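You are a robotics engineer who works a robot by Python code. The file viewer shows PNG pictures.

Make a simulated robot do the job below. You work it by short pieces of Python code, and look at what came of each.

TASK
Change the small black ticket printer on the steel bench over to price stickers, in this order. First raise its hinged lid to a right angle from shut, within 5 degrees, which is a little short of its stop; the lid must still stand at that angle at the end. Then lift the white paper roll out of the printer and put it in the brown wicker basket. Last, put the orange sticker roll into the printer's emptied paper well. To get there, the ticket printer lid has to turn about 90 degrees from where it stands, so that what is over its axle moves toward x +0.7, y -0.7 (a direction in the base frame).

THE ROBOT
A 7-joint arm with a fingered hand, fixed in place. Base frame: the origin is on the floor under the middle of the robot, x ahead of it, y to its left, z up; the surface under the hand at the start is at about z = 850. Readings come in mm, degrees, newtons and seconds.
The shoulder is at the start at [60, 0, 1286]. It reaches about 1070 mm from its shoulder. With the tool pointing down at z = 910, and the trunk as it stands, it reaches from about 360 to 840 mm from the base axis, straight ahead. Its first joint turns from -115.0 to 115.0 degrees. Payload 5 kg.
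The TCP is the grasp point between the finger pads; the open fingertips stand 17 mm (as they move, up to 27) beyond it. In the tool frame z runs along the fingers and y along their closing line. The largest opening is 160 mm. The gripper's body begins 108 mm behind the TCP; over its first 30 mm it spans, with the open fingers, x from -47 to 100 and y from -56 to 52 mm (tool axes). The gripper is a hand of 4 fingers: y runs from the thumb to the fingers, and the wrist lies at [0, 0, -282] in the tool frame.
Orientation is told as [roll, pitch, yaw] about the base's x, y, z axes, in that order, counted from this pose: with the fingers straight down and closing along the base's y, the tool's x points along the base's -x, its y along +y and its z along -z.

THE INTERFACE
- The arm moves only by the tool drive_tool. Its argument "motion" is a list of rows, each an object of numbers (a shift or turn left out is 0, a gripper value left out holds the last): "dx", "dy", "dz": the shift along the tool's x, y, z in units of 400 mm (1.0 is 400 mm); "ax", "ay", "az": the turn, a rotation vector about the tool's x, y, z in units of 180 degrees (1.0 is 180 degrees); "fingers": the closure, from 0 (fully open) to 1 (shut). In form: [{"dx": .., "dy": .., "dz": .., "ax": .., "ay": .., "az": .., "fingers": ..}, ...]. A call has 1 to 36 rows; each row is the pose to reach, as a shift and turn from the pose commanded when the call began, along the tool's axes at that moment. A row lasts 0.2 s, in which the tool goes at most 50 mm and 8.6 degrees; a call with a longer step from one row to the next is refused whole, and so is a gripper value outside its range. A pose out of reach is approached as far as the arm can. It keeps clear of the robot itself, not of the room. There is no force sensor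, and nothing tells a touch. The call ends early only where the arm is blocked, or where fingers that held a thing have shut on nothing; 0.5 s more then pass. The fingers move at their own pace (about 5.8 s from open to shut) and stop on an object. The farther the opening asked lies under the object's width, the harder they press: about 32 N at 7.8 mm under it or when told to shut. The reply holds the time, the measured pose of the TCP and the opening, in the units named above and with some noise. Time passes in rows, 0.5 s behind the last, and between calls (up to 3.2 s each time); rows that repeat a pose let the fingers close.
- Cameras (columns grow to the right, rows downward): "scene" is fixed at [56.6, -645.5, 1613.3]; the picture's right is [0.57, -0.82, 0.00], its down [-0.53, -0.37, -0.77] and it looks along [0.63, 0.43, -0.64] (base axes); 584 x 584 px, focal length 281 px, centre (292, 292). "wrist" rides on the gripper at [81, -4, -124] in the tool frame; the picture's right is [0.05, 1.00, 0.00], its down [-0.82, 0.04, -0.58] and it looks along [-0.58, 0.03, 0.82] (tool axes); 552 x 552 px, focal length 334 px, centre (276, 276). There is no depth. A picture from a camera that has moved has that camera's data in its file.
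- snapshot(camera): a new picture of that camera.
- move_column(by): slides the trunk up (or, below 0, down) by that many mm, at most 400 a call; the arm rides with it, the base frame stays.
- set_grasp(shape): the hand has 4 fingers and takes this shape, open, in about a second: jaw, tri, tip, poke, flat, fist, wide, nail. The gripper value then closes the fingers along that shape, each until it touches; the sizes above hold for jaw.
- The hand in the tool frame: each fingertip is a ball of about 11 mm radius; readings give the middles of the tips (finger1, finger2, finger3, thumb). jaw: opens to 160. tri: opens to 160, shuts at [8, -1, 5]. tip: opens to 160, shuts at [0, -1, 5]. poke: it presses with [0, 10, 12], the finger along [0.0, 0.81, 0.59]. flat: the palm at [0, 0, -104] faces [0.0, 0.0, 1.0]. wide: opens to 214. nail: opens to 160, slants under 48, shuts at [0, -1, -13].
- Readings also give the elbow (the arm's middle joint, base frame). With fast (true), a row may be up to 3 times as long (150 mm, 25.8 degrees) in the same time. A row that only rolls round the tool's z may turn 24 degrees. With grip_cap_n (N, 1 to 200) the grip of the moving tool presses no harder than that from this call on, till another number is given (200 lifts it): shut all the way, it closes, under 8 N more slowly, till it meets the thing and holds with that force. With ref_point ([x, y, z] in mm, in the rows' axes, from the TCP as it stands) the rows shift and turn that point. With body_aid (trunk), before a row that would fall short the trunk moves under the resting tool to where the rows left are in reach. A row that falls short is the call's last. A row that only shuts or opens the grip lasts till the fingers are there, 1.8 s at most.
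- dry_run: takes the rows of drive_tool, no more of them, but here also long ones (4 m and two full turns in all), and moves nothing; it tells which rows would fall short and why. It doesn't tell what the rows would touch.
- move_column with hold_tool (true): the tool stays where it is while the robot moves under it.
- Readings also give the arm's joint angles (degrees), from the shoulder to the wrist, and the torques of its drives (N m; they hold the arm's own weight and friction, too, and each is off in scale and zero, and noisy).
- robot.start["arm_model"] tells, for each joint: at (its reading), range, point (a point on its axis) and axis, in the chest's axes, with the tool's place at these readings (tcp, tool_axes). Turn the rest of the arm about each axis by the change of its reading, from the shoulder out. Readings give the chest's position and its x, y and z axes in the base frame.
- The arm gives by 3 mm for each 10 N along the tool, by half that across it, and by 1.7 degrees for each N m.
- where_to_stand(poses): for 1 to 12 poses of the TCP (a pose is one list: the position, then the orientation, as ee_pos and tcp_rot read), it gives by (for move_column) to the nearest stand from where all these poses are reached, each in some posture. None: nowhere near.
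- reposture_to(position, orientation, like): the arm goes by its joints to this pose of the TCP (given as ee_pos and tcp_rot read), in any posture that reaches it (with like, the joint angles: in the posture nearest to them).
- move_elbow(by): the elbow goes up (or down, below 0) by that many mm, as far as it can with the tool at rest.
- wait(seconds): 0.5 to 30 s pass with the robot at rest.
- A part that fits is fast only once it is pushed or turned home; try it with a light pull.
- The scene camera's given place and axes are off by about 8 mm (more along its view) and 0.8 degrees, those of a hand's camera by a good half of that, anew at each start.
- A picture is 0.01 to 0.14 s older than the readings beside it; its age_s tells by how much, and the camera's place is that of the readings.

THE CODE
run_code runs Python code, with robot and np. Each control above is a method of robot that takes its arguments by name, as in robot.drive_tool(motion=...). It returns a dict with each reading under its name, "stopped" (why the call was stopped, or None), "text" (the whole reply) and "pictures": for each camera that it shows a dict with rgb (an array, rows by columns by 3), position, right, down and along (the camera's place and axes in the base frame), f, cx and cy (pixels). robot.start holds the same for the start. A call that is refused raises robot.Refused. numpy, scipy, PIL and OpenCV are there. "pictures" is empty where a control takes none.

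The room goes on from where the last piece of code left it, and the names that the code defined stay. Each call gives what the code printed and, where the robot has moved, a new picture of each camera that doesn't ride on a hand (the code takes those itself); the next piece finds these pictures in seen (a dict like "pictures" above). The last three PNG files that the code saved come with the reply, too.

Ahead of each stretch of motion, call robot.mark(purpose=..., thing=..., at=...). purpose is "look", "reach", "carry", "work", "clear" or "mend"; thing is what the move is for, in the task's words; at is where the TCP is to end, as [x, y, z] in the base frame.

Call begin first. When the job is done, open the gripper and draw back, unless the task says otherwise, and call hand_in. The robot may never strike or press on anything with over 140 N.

Request:
begin()

```text
The code runs in /workdir/runs/start0.
t: 0.0
ee_pos: [541.5, -52.8, 1314.0]
tcp_rot: [0.1, 0.0, 0.0]
opening: 160.0
shape: jaw
fingertips: [[30.9, 90.3, 6.6], [0.1, 90.3, 7.4], [-30.6, 89.8, 8.2], [0.0, -92.0, 4.6]]
joint angles: [1.5, 8.5, -5.3, 97.1, -25.1, 88.6, -123.0]
joint torques: [-1.01, -18.29, -0.61, -10.69, 0.05, 0.01, -0.07]
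elbow: [155.1, -5.4, 1664.8]
trunk travel left (down, up): [-895.0, 95.0]
chest position: [-0.3, -0.4, 1287.1]
chest axes: [[1.0, 0.0002, 0.0], [-0.0002, 1.0, -0.0001], [0.0, 0.0001, 1.0]]
at 0 s; pictures: scene
```

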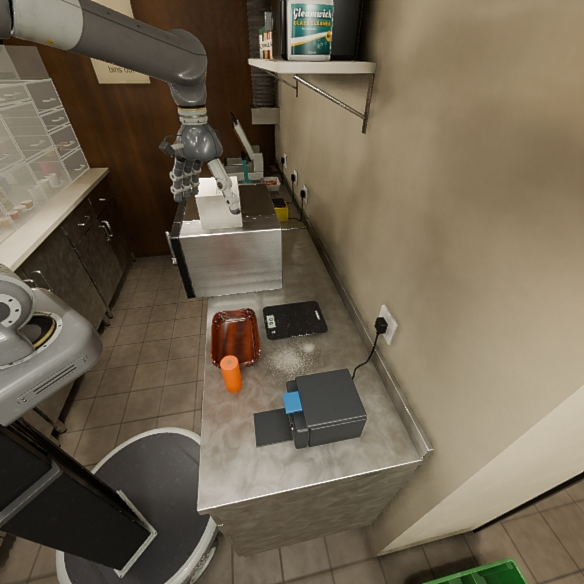

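```python
from PIL import Image
import json
print(robot.start.keys())
print(robot.start['arm_model'])
s=robot.snapshot(camera='scene'); w=robot.snapshot(camera='wrist')
S=s['pictures']['scene']; W=w['pictures']['wrist']
for P in (S,W): print({k:v for k,v in P.items() if k!='rgb'})
def crop(P,box,k,name):
    im=Image.fromarray(P['rgb']).crop(box); im=im.resize((im.width*k,im.height*k),Image.BICUBIC); im.save(name)
crop(S,(190,280,410,480),5,'a.png')
crop(W,(0,0,552,552),2,'b.png')
print(s['text'])
```

```text
dict_keys(['stopped', 'text', 't', 'ee_pos', 'tcp_rot', 'opening', 'shape', 'fingertips', 'joint angles', 'joint torques', 'elbow', 'trunk travel left (down, up)', 'chest position', 'chest axes', 'pictures', 'arm_model'])
{'at': [1.45, 8.47, -5.34, 97.14, -25.13, 88.59, -123.02], 'range': [[-112.0, 112.0], [-18.0, 155.0], [-147.0, 147.0], [2.0, 147.0], [-164.0, 164.0], [-164.0, 164.0], [-172.0, 172.0]], 'point': [[60.0, -0.1, -99.9], [59.9, -0.1, 0.1], [77.0, -0.5, 114.9], [155.7, -6.2, 376.9], [286.6, -21.6, 381.3], [542.2, -52.8, 309.5], [542.2, -52.7, 239.5]], 'axis': [[0.0, 0.0001, -1.0], [0.0254, 0.9997, 0.0001], [0.1472, -0.0038, 0.9891], [0.1173, 0.993, -0.0136], [0.9562, -0.1166, -0.2684], [0.4716, 0.727, -0.4991], [0.0004, 0.0012, -1.0]], 'slides': [False, False, False, False, False, False, False], 'tcp': [542.3, -52.5, 27.8], 'tool_axes': [[-1.0, -0.0005, -0.0004], [-0.0005, 1.0, 0.0012], [0.0004, 0.0012, -1.0]]}
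{'position': array([  56.6, -645.5, 1613.3]), 'right': array([ 0.5671, -0.8237,  0.    ]), 'down': array([-0.5302, -0.3651, -0.7652]), 'along': array([ 0.6303,  0.434 , -0.6437]), 'f': 280.9, 'cx': 292.0, 'cy': 292.0, 'age_s': 0.09}
{'position': array([ 460.8,  -54.9, 1437.4]), 'right': array([-0.0515,  0.9986,  0.001 ]), 'down': array([0.8153, 0.0415, 0.5775]), 'along': array([ 0.5768,  0.0306, -0.8163]), 'f': 333.9, 'cx': 276.0, 'cy': 276.0, 'age_s': 0.023}
taken
at 0 s; pictures: a.png, b.png
```

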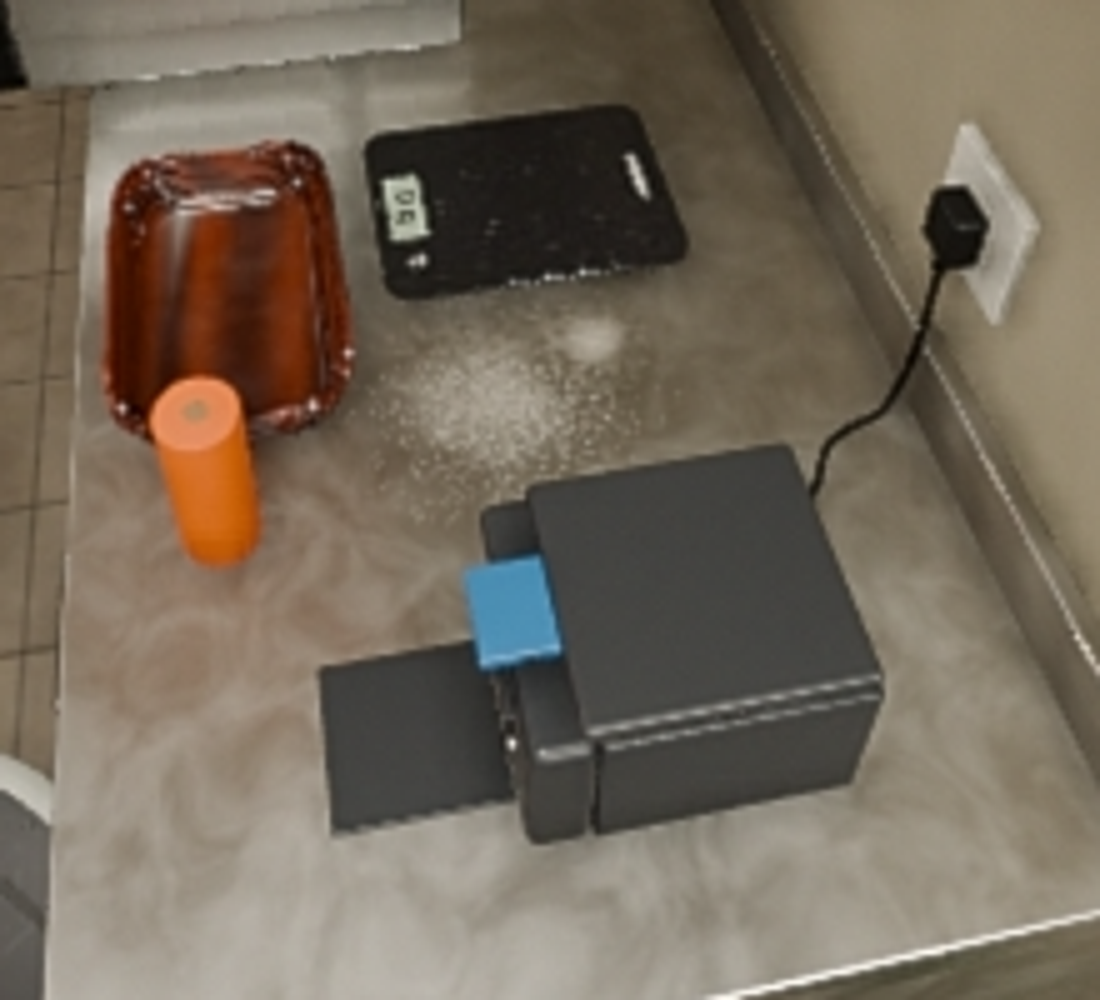

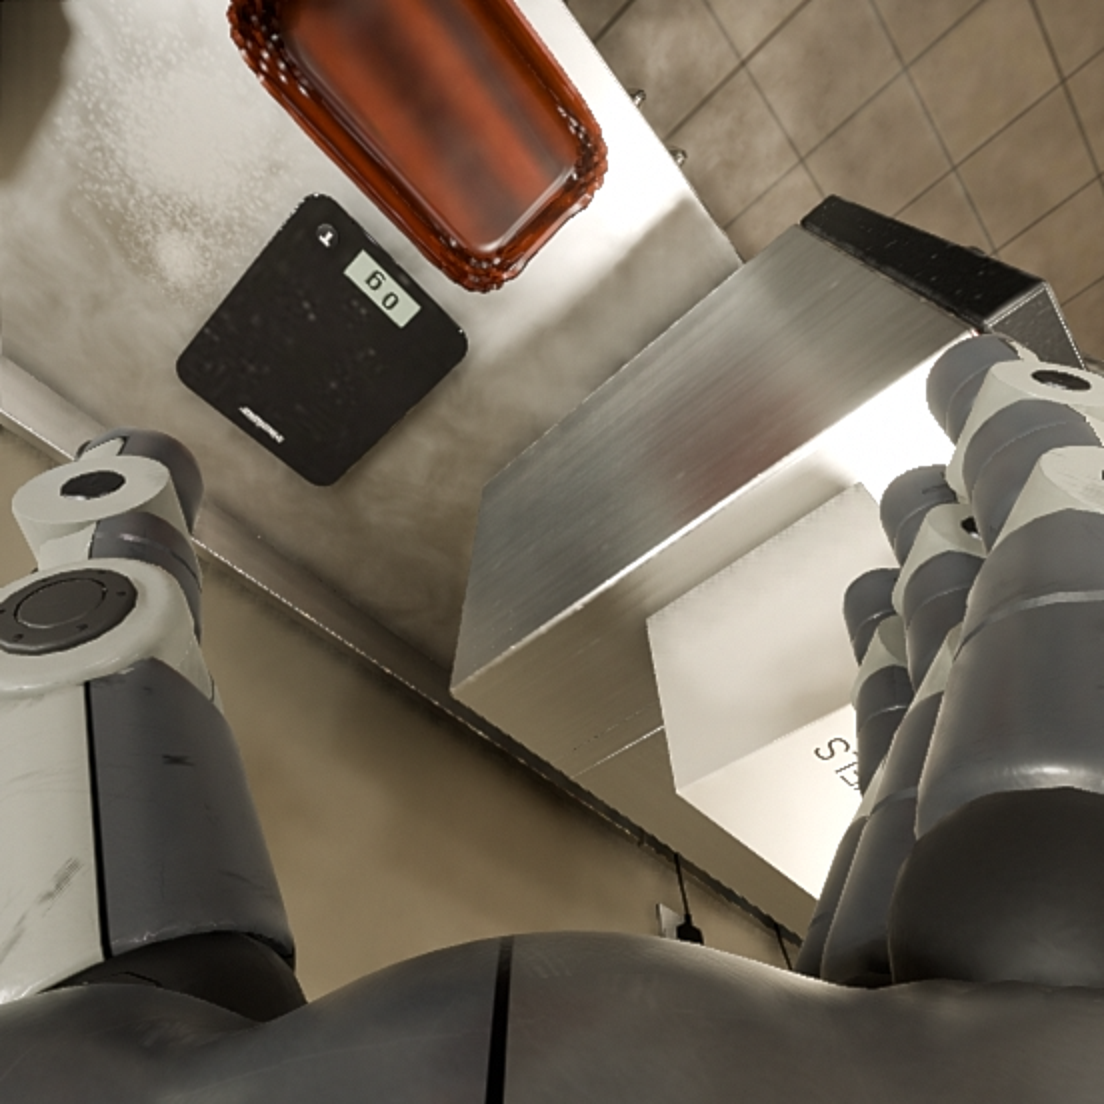

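```python
def avg(cam,n=8):
    Ps=[robot.snapshot(camera=cam)['pictures'][cam] for i in range(n)]
    P=dict(Ps[0]); P['rgb']=np.clip(np.mean([p['rgb'].astype(float) for p in Ps],0),0,255).astype(np.uint8)
    for k in ('position','right','down','along'): P[k]=np.mean([p[k] for p in Ps],0)
    return P
def ray(P,u,v):
    d=P['along']+P['right']*(u-P['cx'])/P['f']+P['down']*(v-P['cy'])/P['f']
    return d/np.linalg.norm(d)
def atz(P,u,v,z):
    d=ray(P,u,v); return P['position']+d*(z-P['position'][2])/d[2]
def proj(P,X):
    d=np.asarray(X,float)-P['position']; a=d@P['along']
    return np.stack([P['cx']+P['f']*(d@P['right'])/a,P['cy']+P['f']*(d@P['down'])/a],-1)
def tri(obs):
    A=np.zeros((3,3));b=np.zeros(3)
    for P,u,v in obs:
        d=ray(P,u,v);M=np.eye(3)-np.outer(d,d);A+=M;b+=M@P['position']
    X=np.linalg.solve(A,b)
    return X,[np.round(proj(P,X)-[u,v],1) for P,u,v in obs]
def crop(P,box,k,name,gamma=1):
    a=(255*(P['rgb']/255.)**gamma).astype(np.uint8)
    im=Image.fromarray(a).crop(box); im=im.resize((im.width*k,im.height*k),Image.BICUBIC); im.save(name)
np.set_printoptions(precision=1,suppress=True)
S0=avg('scene'); W0=avg('wrist',3)
crop(S0,(245,355,375,460),8,'a.png',0.65)
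crop(S0,(195,295,285,405),9,'b.png',0.8)
crop(S0,(0,0,584,584),2,'c.png',0.8)
# scale corners
for (su,sv),(wu,wv) in [((417,260),(327,237)),((383,180),(405,327)),((427,235),(362,251)),((637,175),(262,425))]:
    print(tri([(S0,190+su/5,280+sv/5),(W0,wu/2,wv/2)]))
for n,(u,v) in dict(b1=(597,833),b2=(853,783),t1=(320,670),t2=(333,833),f=(530,842),orange=(220,540)).items():
    print(n,atz(S0,190+u/5,280+v/5,850))
```

```text
(array([ 565.4, -220.1,  878.1]), [array([ 0.8, -0.5]), array([ 1. , -2.1])])
(array([ 618.7, -158.9,  886.5]), [array([ 3.1, -2.1]), array([ 3.6, -7.8])])
(array([ 585. , -202.6,  868.1]), [array([-1.6,  0.9]), array([-1.9,  3.8])])
(array([ 726.5, -301.9,  876.2]), [array([ 0.6, -0.6]), array([ 0.7, -1.6])])
b1 [ 324.4 -515.   850. ]
b2 [ 421.4 -612.5  850. ]
t1 [ 309.4 -343.   850. ]
t2 [ 248. -404.  850.]
f [ 301.5 -489.2  850. ]
orange [ 336.6 -241.3  850. ]
at 0 s; pictures: a.png, b.png, c.png
```

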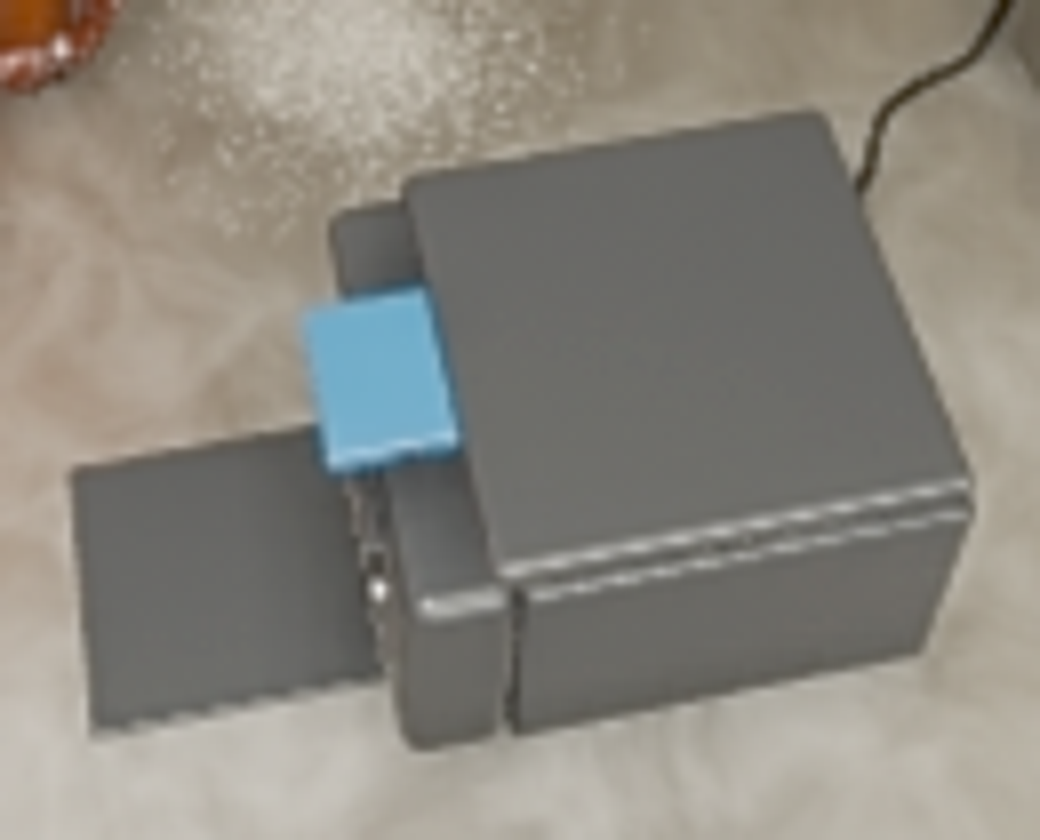

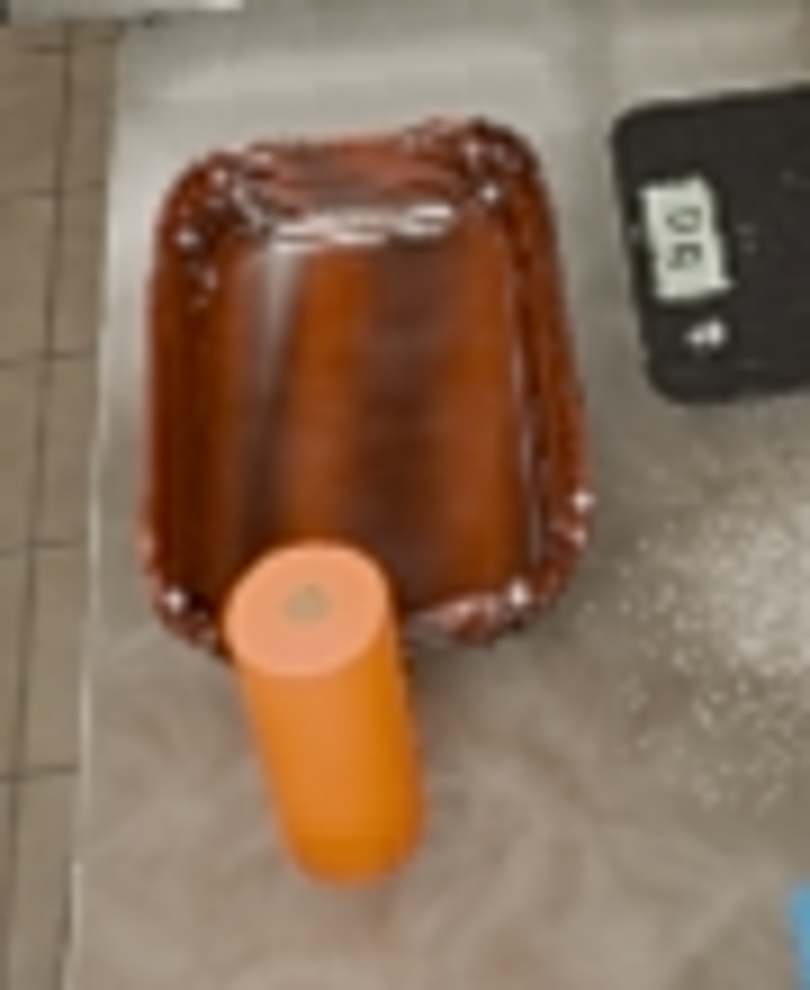

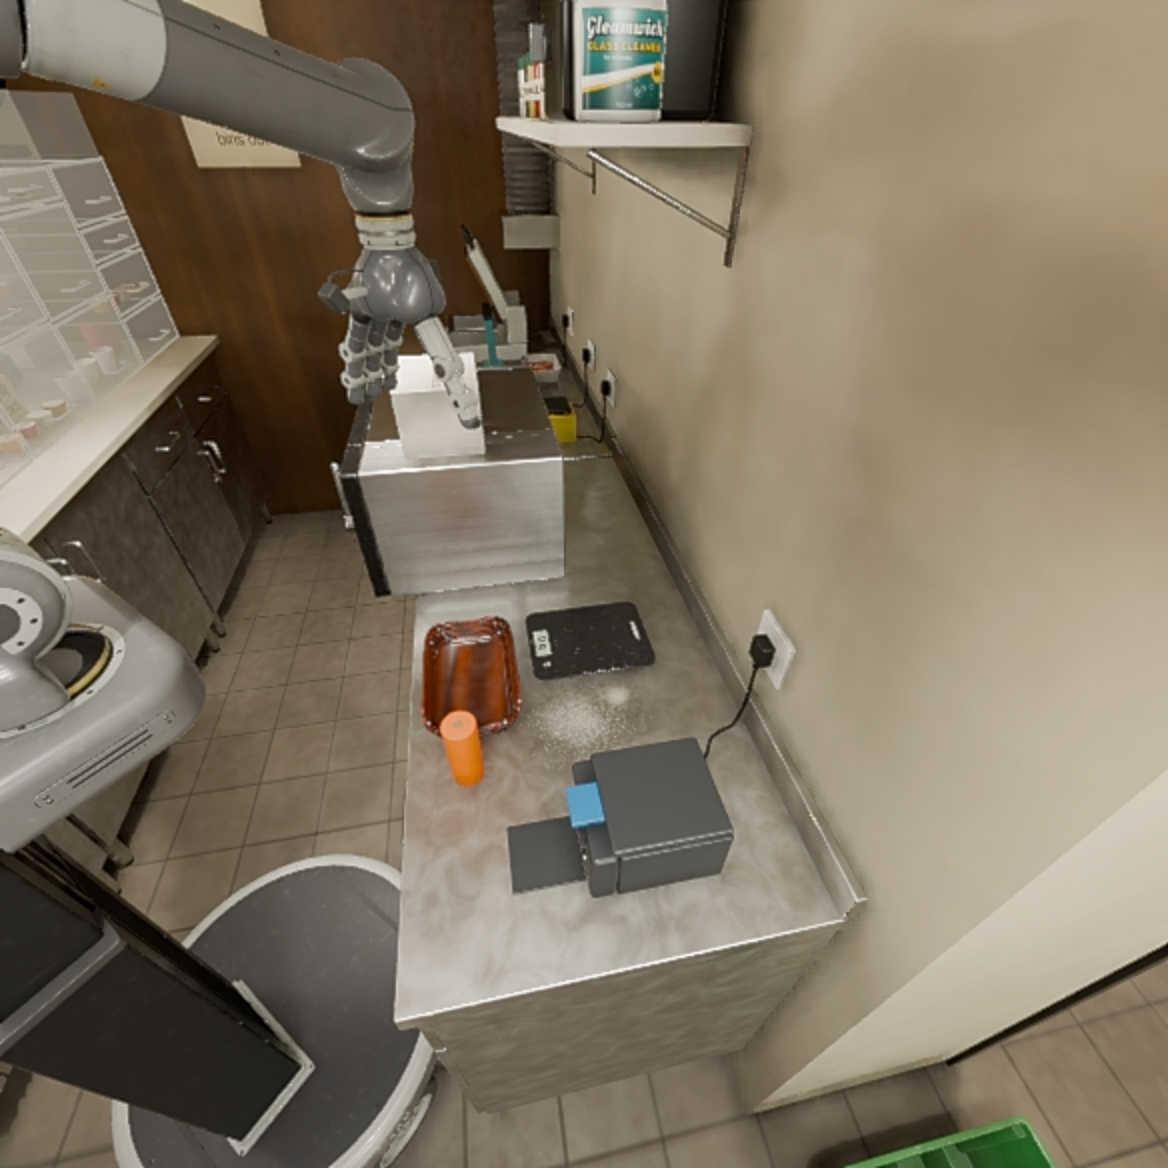

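```python
def a(u,v): return (245+u/8,355+v/8)
def b(u,v): return (195+u/9,295+v/9)
b1=atz(S0,*a(515,736),850); b2=atz(S0,*a(922,652),850); print(b1,b2)
for z in (930,940,950,960,970):
    print(z,{n:atz(S0,*a(*p),z)[:2] for n,p in dict(FL=(503,572),BL=(970,478),BR=(822,110),FR=(402,180),t1=(330,462),t2=(458,440),t3=(424,286),t4=(303,310)).items()})
print('roll base', atz(S0,*b(350,830),850))
for z in (940,950,960,970,980): print(z,atz(S0,*b(308,606),z), np.linalg.norm(atz(S0,*b(228,606),z)-atz(S0,*b(390,606),z)))
print('basket',[atz(S0,*b(*p),880) for p in [(160,150),(530,110),(600,620),(140,660)]])
print('bench',[atz(S0,u/2,v/2,850) for u,v in [(396,1020),(843,919),(416,600),(612,457)]])
print('microwave',[atz(S0,u/2,v/2,860) for u,v in [(378,596),(564,577)]])
for z in (1500,1520,1540): print('shelf',[atz(S0,u/2,v/2,z) for u,v in [(560,146),(750,146)]])
```

```text
[ 323.6 -515.5  850. ] [ 421.1 -611.6  850. ]
930 {'FL': array([ 332.9, -501.7]), 'BL': array([ 439.8, -605.9]), 'BR': array([ 535.7, -508.7]), 'FR': array([ 427.2, -401.3]), 't1': array([ 331.1, -439. ]), 't2': array([ 359.8, -468.1]), 't3': array([ 398. , -429.8]), 't4': array([ 368.1, -401.7])}
940 {'FL': array([ 328.9, -503.8]), 'BL': array([ 434.2, -606.4]), 'BR': array([ 528.7, -510.7]), 'FR': array([ 421.8, -404.8]), 't1': array([ 327.1, -442. ]), 't2': array([ 355.4, -470.7]), 't3': array([ 393., -433.]), 't4': array([ 363.6, -405.3])}
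950 {'FL': array([ 324.8, -505.9]), 'BL': array([ 428.6, -607. ]), 'BR': array([ 521.7, -512.7]), 'FR': array([ 416.4, -408.4]), 't1': array([ 323.1, -445.1]), 't2': array([ 350.9, -473.3]), 't3': array([ 388. , -436.2]), 't4': array([ 359. , -408.9])}
960 {'FL': array([ 320.8, -508. ]), 'BL': array([ 423. , -607.6]), 'BR': array([ 514.7, -514.7]), 'FR': array([ 411., -412.]), 't1': array([ 319.1, -448.1]), 't2': array([ 346.5, -475.9]), 't3': array([ 383. , -439.3]), 't4': array([ 354.4, -412.4])}
970 {'FL': array([ 316.7, -510.1]), 'BL': array([ 417.4, -608.2]), 'BR': array([ 507.7, -516.7]), 'FR': array([ 405.5, -415.6]), 't1': array([ 315.1, -451.1]), 't2': array([ 342.1, -478.5]), 't3': array([ 378. , -442.5]), 't4': array([ 349.9, -416. ])}
roll base [ 338.3 -239.3  850. ]
940 [ 355.5 -221.   940. ] 51.654445308263185
950 [ 351.1 -227.3  950. ] 50.88726210154612
960 [ 346.6 -233.6  960. ] 50.12007889482898
970 [ 342.2 -239.9  970. ] 49.352895688111886
980 [ 337.7 -246.2  980. ] 48.58571248139475
basket [array([512.2,  28.4, 880. ]), array([618.1, -82.6, 880. ]), array([ 435.1, -270.3,  880. ]), array([ 333.7, -151.6,  880. ])]
bench [array([  74.5, -382.6,  850. ]), array([ 456. , -758.9,  850. ]), array([567.7, 122.9, 850. ]), array([1318.9,  125.5,  850. ])]
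microwave [array([525.7, 185.6, 860. ]), array([789.2, -89.7, 860. ])]
shelf [array([2507.7, 1167. , 1500. ]), array([2968.9,  497.2, 1500. ])]
shelf [array([2075.1,  847.1, 1520. ]), array([2454.8,  295.5, 1520. ])]
shelf [array([1642.4,  527.1, 1540. ]), array([1940.7,   93.8, 1540. ])]
at 0 s; pictures: none, as the robot has not moved
```

```python
from scipy.spatial.transform import Rotation as Rot, Slerp
crop(S0,(140,20,270,225),5,'a.png',0.7)
for z in (915,920,925,930,935): print(z,atz(S0,*a(420,603),z),atz(S0,*a(503,592),z),atz(S0,*a(330,213),z))
print(atz(S0,*a(410,750),850))
for z in (940,945,950,955): print(z,atz(S0,*a(522,594),z),atz(S0,*a(970,508),z))
R0=np.diag([-1.,1,-1])
def rpy2R(r): return Rot.from_euler('xyz',r,degrees=True).as_matrix()@R0
def R2rpy(R): return Rot.from_matrix(R@R0.T).as_euler('xyz',degrees=True)
st=robot.start
p=np.array(st['ee_pos']);R=rpy2R(st['tcp_rot'])
for t in st['fingertips']: print((proj(S0,p+R@np.array(t))-[140,20])*5)
print((proj(S0,p+R@np.array([0,0,-282]))-[140,20])*5)
import inspect
print([m for m in dir(robot) if not m.startswith('_')])
```

```text
915 [ 316.7 -482.7  915. ] [ 333.9 -501.7  915. ] [ 410.2 -382.5  915. ]
920 [ 314.9 -483.8  920. ] [ 331.9 -502.7  920. ] [ 407.6 -384.4  920. ]
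925 [ 313. -485.  925.] [ 329.9 -503.8  925. ] [ 405.1 -386.3  925. ]
930 [ 311.1 -486.2  930. ] [ 327.9 -504.8  930. ] [ 402.6 -388.2  930. ]
935 [ 309.3 -487.3  935. ] [ 325.9 -505.8  935. ] [ 400. -390.  935.]
[ 301.1 -490.2  850. ]
940 [ 326.6 -511.8  940. ] [ 425.5 -610.2  940. ]
945 [ 324.6 -512.8  945. ] [ 422.7 -610.4  945. ]
950 [ 322.6 -513.8  950. ] [ 420.  -610.7  950. ]
955 [ 320.6 -514.8  955. ] [ 417.2 -611.   955. ]
[210.1 898.5]
[254.5 882.3]
[297.2 867.2]
[491.4 955. ]
[239.1 233.9]
['Refused', 'start']
at 0 s; pictures: a.png
```

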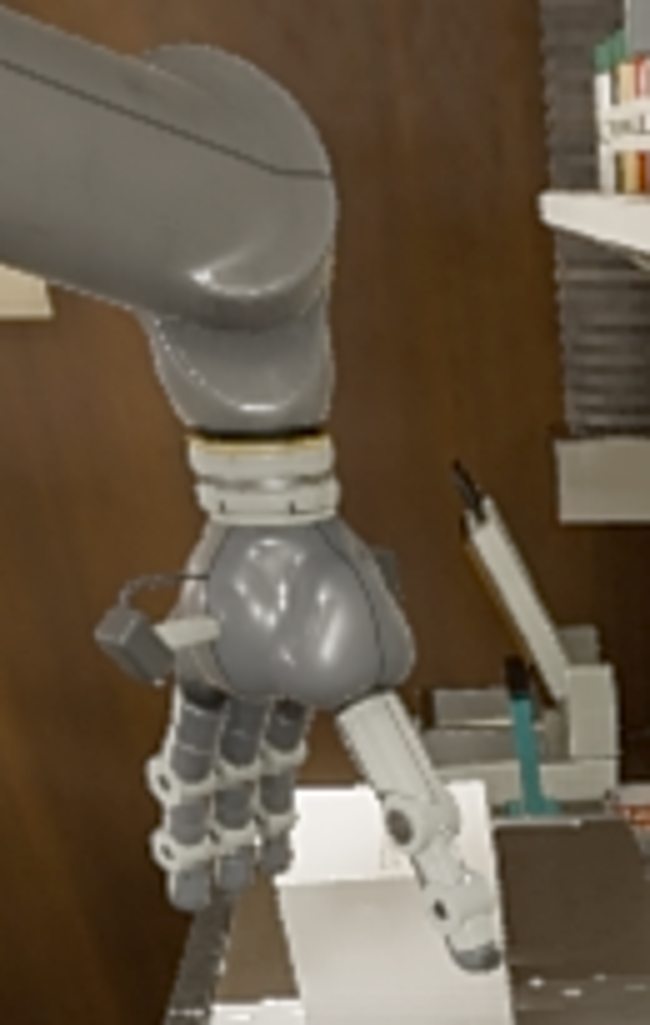

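```python
from scipy.interpolate import CubicSpline, PchipInterpolator
CMD={'p':np.array([541.8,-52.8,1314.4]),'R':rpy2R([0.05,0,0])}
LOG=[]
def rows_for(poses):
    rows=[]
    for p,R,f in poses:
        d=CMD['R'].T@(np.asarray(p)-CMD['p'])/400; r=Rot.from_matrix(CMD['R'].T@R).as_rotvec()/np.pi
        row=dict(dx=d[0],dy=d[1],dz=d[2],ax=r[0],ay=r[1],az=r[2])
        if f is not None: row['fingers']=f
        rows.append({k:float(v) for k,v in row.items()})
    return rows
def drive(poses,**kw):
    r=robot.drive_tool(motion=rows_for(poses),**kw)
    CMD['p']=np.array(poses[-1][0],float);CMD['R']=poses[-1][1]
    LOG.append(r); print(r['text']); print('stopped:',r['stopped'],'cmd',CMD['p'],R2rpy(CMD['R']))
    return r
def clos(w): return float(np.clip(1-w/160,0,1))
def path(wps,f=None,vmax=44,wmax=7.5,nmin=3,ramp=3):
    """smooth path through waypoints [(p,R)], eased at both ends"""
    P=np.array([CMD['p']]+[np.asarray(w[0],float) for w in wps]); Rs=[CMD['R']]+[w[1] for w in wps]
    rv=np.array([Rot.from_matrix(Rs[0].T@R).as_rotvec() for R in Rs])
    c=np.r_[0,np.cumsum(np.maximum(np.linalg.norm(np.diff(P,axis=0),axis=1)/vmax,np.degrees(np.linalg.norm(np.diff(rv,axis=0),axis=1))/wmax)+1e-6)]
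    B=globals().get('PF',np.eye(3))
    s=np.linspace(0,c[-1],600); pp=PchipInterpolator(c,P@B)(s)@B.T; rr=Rot.from_rotvec(PchipInterpolator(c,rv)(s))
    cost=np.r_[0,np.cumsum(np.maximum(np.linalg.norm(np.diff(pp,axis=0),axis=1)/vmax,np.degrees((rr[:-1].inv()*rr[1:]).magnitude())/wmax)+1e-9)]
    n=max(nmin,int(np.ceil(cost[-1]+ramp))); t=np.linspace(0,n,2001); rp=min(ramp,n/2)
    v=np.sin(np.pi/2*np.clip(np.minimum(t,n-t)/rp,0,1))**2; x=np.cumsum(v); x=x/x[-1]*cost[-1]
    sk=np.interp(np.interp(np.arange(1,n+1),t,x),cost,s)
    pk=PchipInterpolator(c,P@B)(sk)@B.T; rk=Rot.from_rotvec(PchipInterpolator(c,rv)(sk)).as_matrix()
    return [(pk[i],Rs[0]@rk[i],f) for i in range(n)]
def setPF(ang):
    global PF,eu,ev,ez
    t=np.radians(ang); eu=np.array([np.cos(t),np.sin(t),0]); ev=np.array([-np.sin(t),np.cos(t),0]); ez=np.array([0,0,1.]); PF=np.c_[eu,ev,ez]
setPF(-44.5)
def U(u,v,z): return PF@np.array([u,v,z],float)
def toU(p): return np.asarray(p)@PF
print(toU([351,-444,958]),toU([340,-240,965]))
ps=path([(U(472,10,1160),rpy2R([0,0,-44.5]))],f=clos(85))
print(len(ps)); print(robot.dry_run(motion=rows_for(ps))['text'])
robot.mark(purpose='reach',thing='ticket printer lid',at=[349,-442,960])
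print(robot.set_grasp(shape='tip')['text'])
r1=drive(ps)
W1=avg('wrist',5); S1=avg('scene',6)
crop(W1,(0,0,552,552),2,'a.png',0.8); crop(S1,(140,150,400,460),4,'b.png',0.75)
```

```text
[561.6 -70.7 958. ] [410.7  67.1 965. ]
12
every row is in reach
fingertips at the last pose, as now bent (base frame): [[386.0, -238.0, 1152.0], [408.0, -259.0, 1152.0], [429.0, -280.0, 1152.0], [280.0, -389.0, 1155.0]]
t: 0.9
ee_pos: [541.5, -53.0, 1314.0]
tcp_rot: [0.1, 0.0, 0.0]
opening: 160.0
shape: tip
fingertips: [[30.4, 121.7, -13.3], [0.1, 90.3, 7.4], [-29.5, 122.9, -13.2], [0.1, -93.5, 3.8]]
joint angles: [1.5, 8.5, -5.3, 97.1, -25.1, 88.6, -123.0]
joint torques: [-0.93, -17.95, -0.76, -10.1, 0.2, 0.04, 0.02]
elbow: [155.1, -5.4, 1664.8]
trunk travel left (down, up): [-895.0, 95.0]
chest position: [-0.3, -0.5, 1287.1]
chest axes: [[1.0, -0.0001, -0.0001], [0.0001, 1.0, 0.0], [0.0001, 0.0, 1.0]]
t: 3.7
ee_pos: [344.3, -324.0, 1158.2]
tcp_rot: [0.1, 0.1, -44.3]
opening: 84.7
shape: tip
fingertips: [[30.1, 124.6, -14.6], [-0.1, 51.9, 5.4], [-30.0, 124.1, -14.8], [-0.3, -55.7, 3.2]]
joint angles: [25.5, 10.6, -25.4, 119.9, -9.9, 59.4, -116.0]
joint torques: [-1.27, -16.37, -1.46, -7.97, 0.11, -0.03, 0.03]
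elbow: [149.7, -60.5, 1659.9]
joints allow a turn about the tool's z of: [360.0, -60.0]
trunk travel left (down, up): [-895.0, 95.0]
chest position: [-0.5, -0.4, 1287.1]
chest axes: [[1.0, 0.0, 0.0001], [0.0, 1.0, -0.0001], [-0.0001, 0.0001, 1.0]]
stopped: None cmd [ 343.7 -323.7 1160. ] [  0.    0.  -44.5]
at 4 s; pictures: scene, a.png, b.png
```

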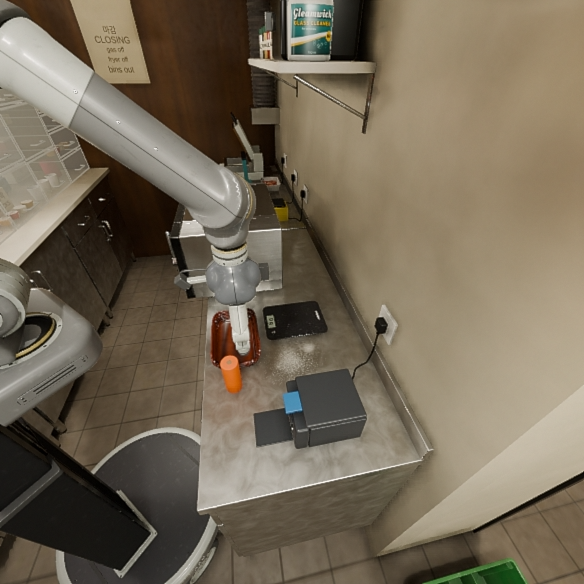

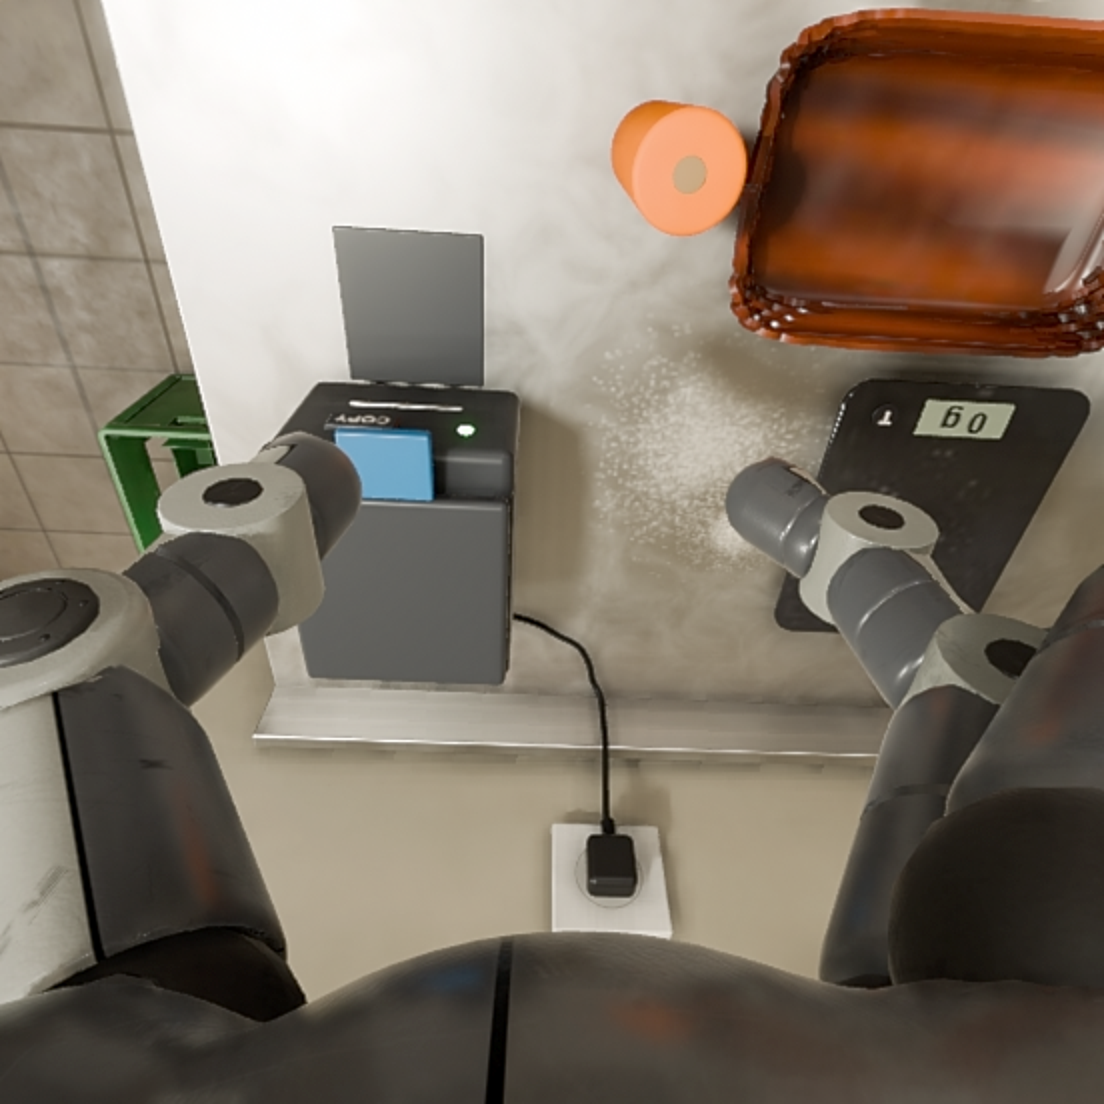

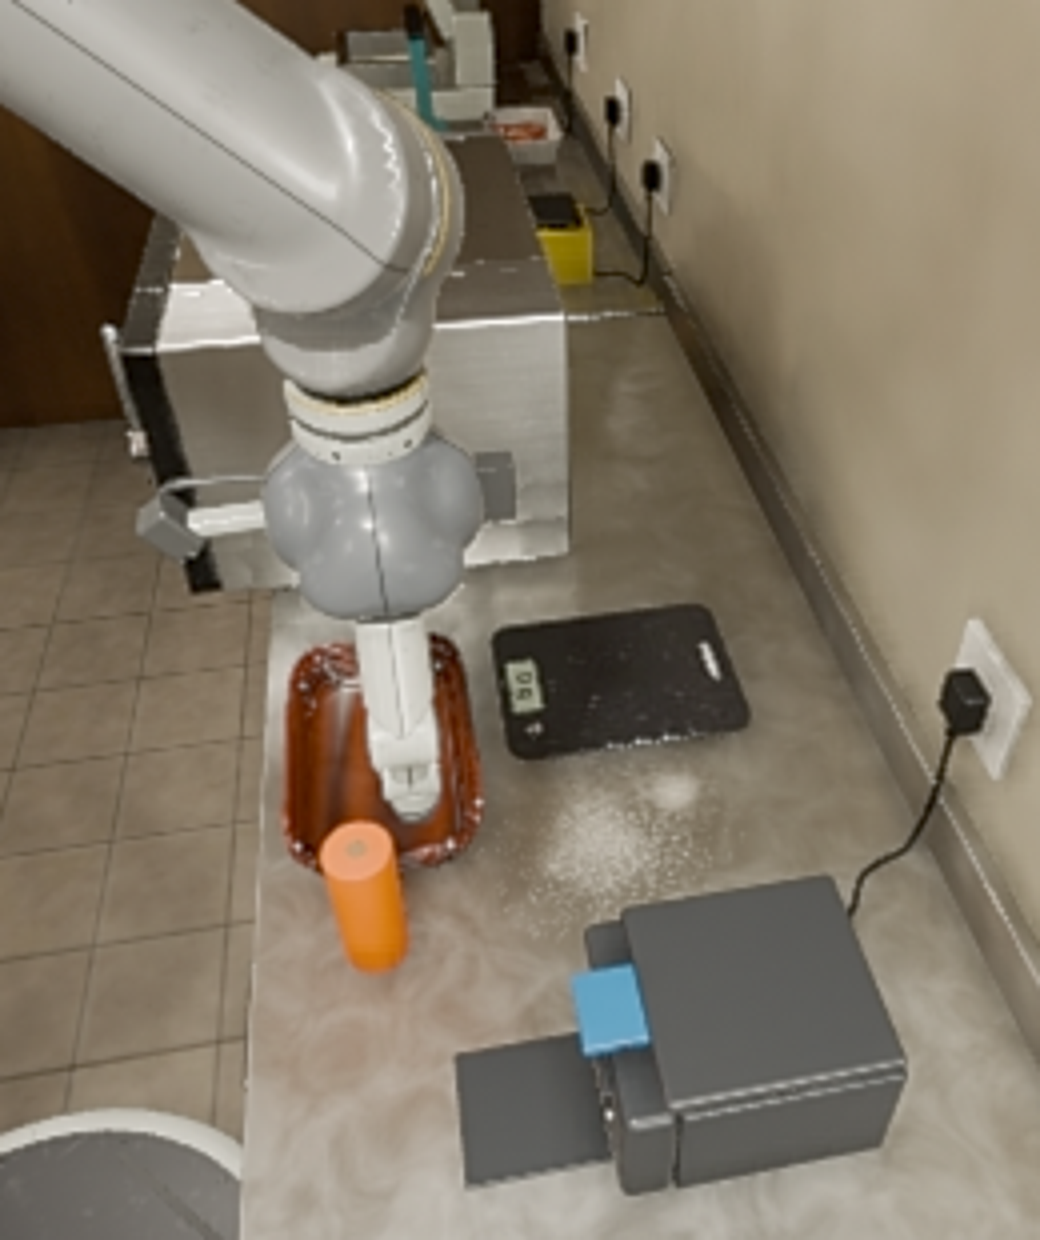

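```python
crop(W1,(120,100,290,355),5,'a.png',0.8); crop(W1,(290,30,552,330),4,'b.png',0.8); crop(W0,(70,80,260,260),5,'c.png',0.8)
def w(u,v): return (u/2,v/2)
for n,s_,w_ in [('t1',a(330,462),w(335,428)),('t4',a(303,310),w(431,429)),('t3',a(424,286),w(434,501)),('FR',a(402,180),w(506,501)),('BR',a(822,110),w(503,686)),('BL',a(970,478),w(309,678)),('tr1',a(92,733),w(333,227)),('tr2',a(68,468),w(483,234)),('roll',b(308,606),w(689,174)),('T',b(706,335),w(886,417))]:
    X,e=tri([(S0,*s_),(W1,*w_)]); print(n,toU(X),e)
```

```text
t1 [542.  -97.7 964.3] [array([ 0.2, -0.2]), array([-0.4, -0.7])]
t4 [541.3 -48.1 963.7] [array([-0.1,  0.1]), array([0.2, 0.3])]
t3 [580.9 -48.4 967.4] [array([ 0.2, -0.3]), array([-0.4, -0.8])]
FR [581.2  -8.8 964.8] [array([-0., -0.]), array([-0., -0.])]
BR [726.6  -8.7 964.3] [array([ 0.1, -0.2]), array([-0.2, -0.2])]
BL [ 726.3 -138.5  964.1] [array([ 0.1, -0.1]), array([-0.1, -0.1])]
tr1 [ 463.2 -117.   859.3] [array([ 1.1, -0.7]), array([-1.1, -3. ])]
tr2 [462.6 -30.5 860.5] [array([ 0.8, -0.5]), array([-0.7, -2.3])]
roll [415.7  60.6 982. ] [array([ 0.7, -0.4]), array([-0.5, -3.1])]
T [553.2 228.2 886.8] [array([-0.1,  0.1]), array([0.3, 0.3])]
at 4 s; pictures: a.png, b.png, c.png
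```

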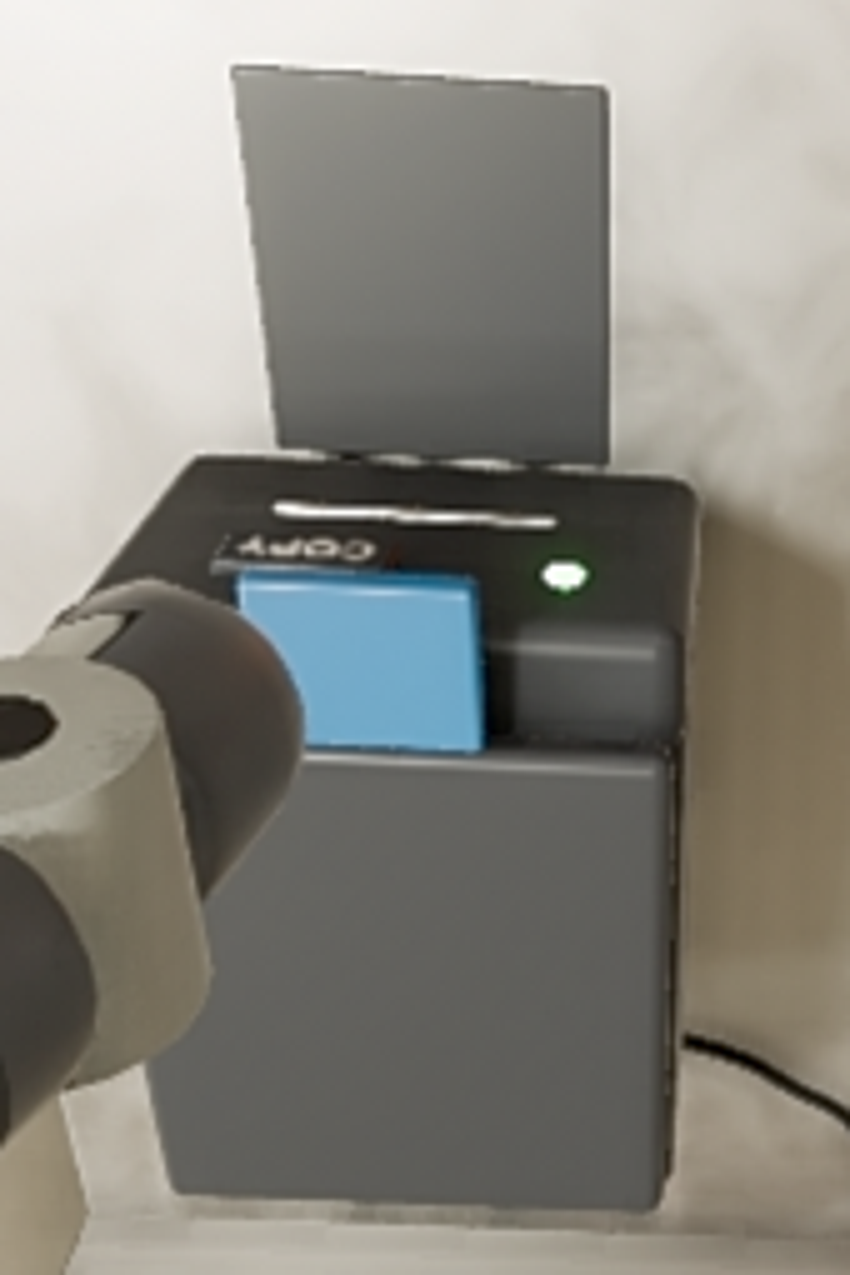

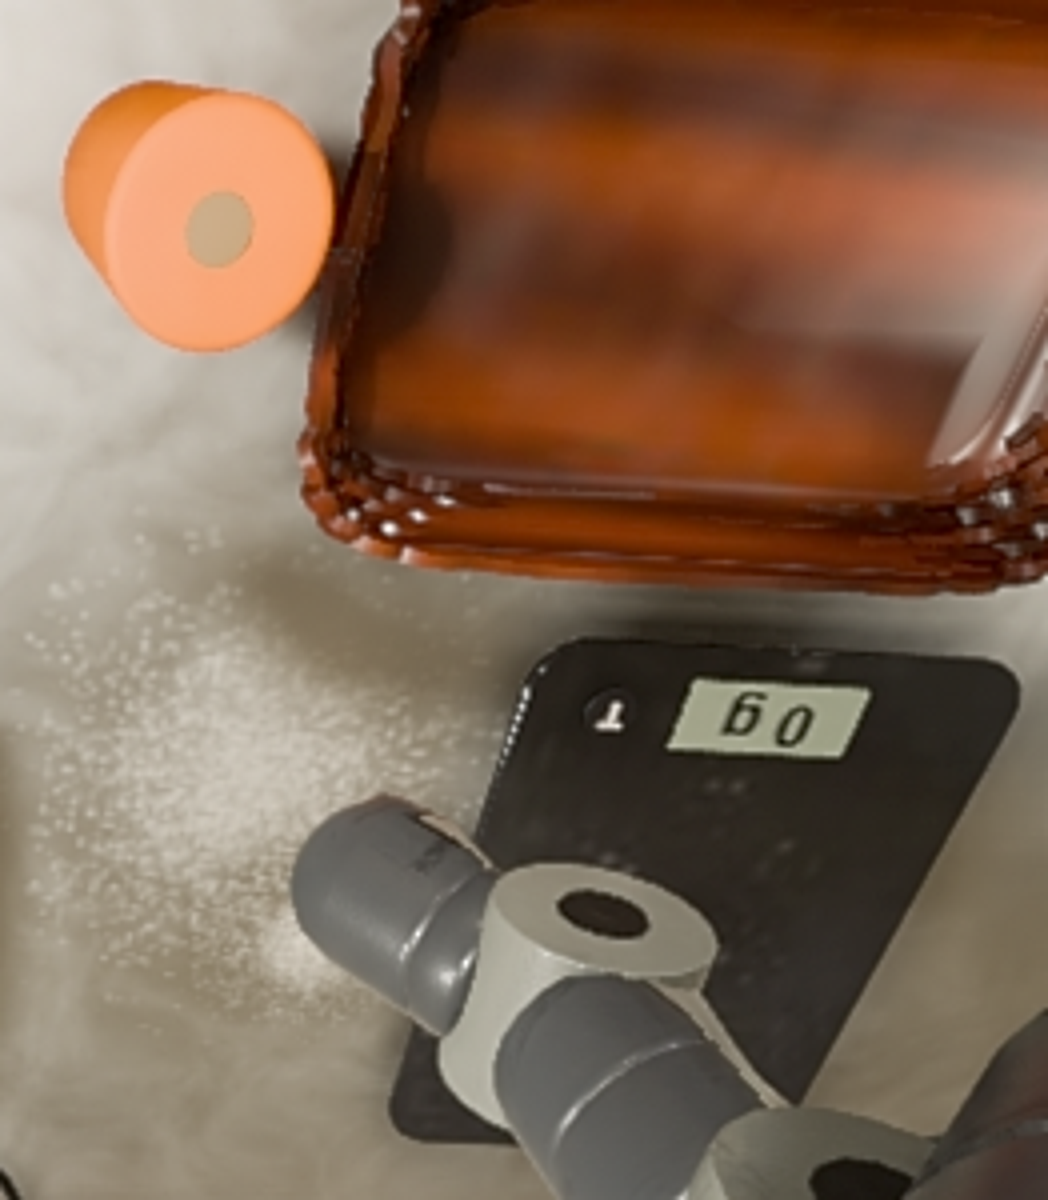

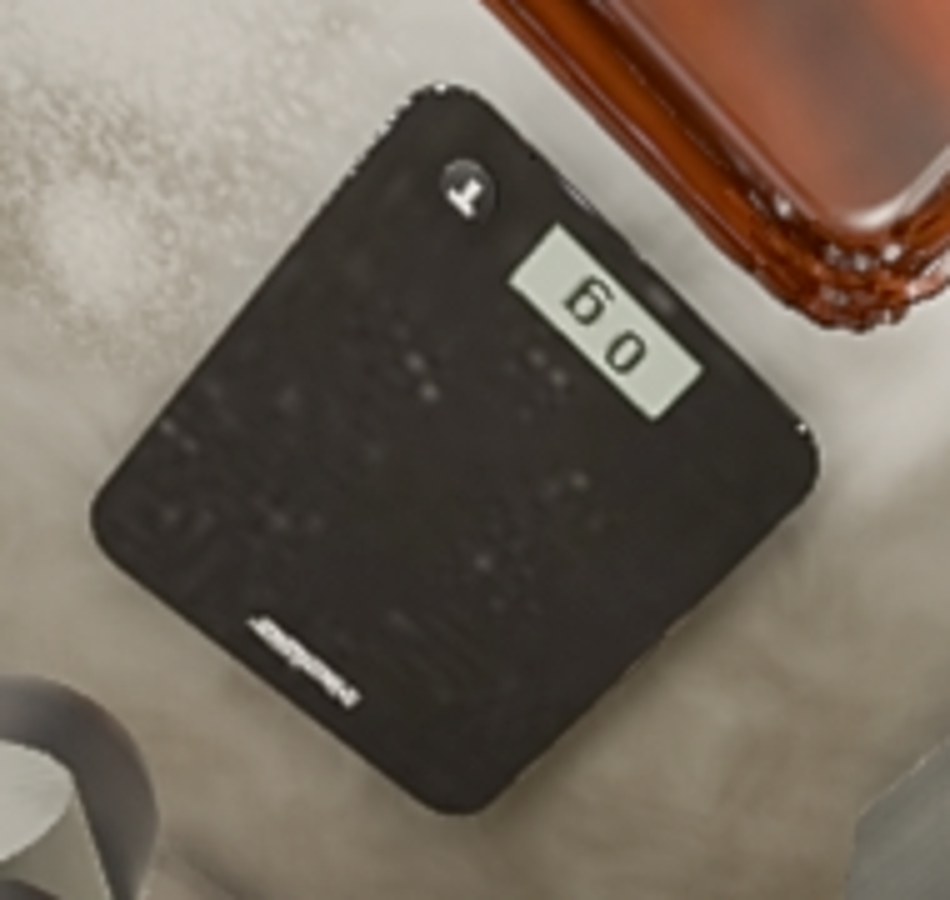

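```python
RL=rpy2R([0,0,-44.5])
ps=path([(U(545,-64,1060),RL),(U(554,-73,1010),RL)],f=clos(78))
print(len(ps))
r2=drive(ps)
W2=avg('wrist',5); S2=avg('scene',6)
from PIL import ImageDraw
def tips(r):
    p=np.array(r['ee_pos']);R=rpy2R(r['tcp_rot']); return np.array([p+R@np.array(t) for t in r['fingertips']])
def show(P,box,k,name,gamma=0.8,balls=(),pts=(),lines=()):
    a_=(255*(P['rgb']/255.)**gamma).astype(np.uint8)
    im=Image.fromarray(a_).crop(box); im=im.resize((im.width*k,im.height*k),Image.BICUBIC); d=ImageDraw.Draw(im)
    T=lambda X:(proj(P,X)-box[:2])*k
    for X in balls:
        c=T(X); rr=11*P['f']/((X-P['position'])@P['along'])*k; d.ellipse([c[0]-rr,c[1]-rr,c[0]+rr,c[1]+rr],outline='red')
    for X in pts:
        c=T(X); d.ellipse([c[0]-3,c[1]-3,c[0]+3,c[1]+3],fill='red')
    for L in lines: d.line([tuple(T(X)) for X in L],fill='lime')
    im.save(name)
show(W2,(0,0,552,552),2,'a.png',balls=tips(r2)[[1,3]]); show(W2,(120,90,440,330),4,'b.png',balls=tips(r2)[[1,3]]); show(S2,(200,250,400,460),5,'c.png',balls=tips(r2)[[1,3]],pts=[W2['position']])
```

```text
8
t: 5.7
ee_pos: [344.3, -439.9, 1008.0]
tcp_rot: [0.0, 0.1, -44.3]
opening: 78.0
shape: tip
fingertips: [[30.1, 124.6, -14.6], [-0.5, 50.5, 6.7], [-30.0, 124.1, -14.8], [0.1, -52.4, 3.6]]
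joint angles: [41.3, 36.9, -19.6, 107.5, 7.0, 45.2, -129.5]
joint torques: [-0.91, -24.55, -2.89, -6.07, 0.14, -0.04, -0.1]
elbow: [246.7, -180.6, 1572.6]
joints allow a turn about the tool's z of: [360.0, -90.0]
trunk travel left (down, up): [-895.0, 95.0]
chest position: [-0.4, -0.7, 1287.1]
chest axes: [[1.0, 0.0, 0.0], [0.0, 1.0, 0.0001], [0.0, -0.0001, 1.0]]
stopped: None cmd [ 344.  -440.4 1010. ] [  0.    0.  -44.5]
at 6 s; pictures: scene, a.png, b.png, c.png
```

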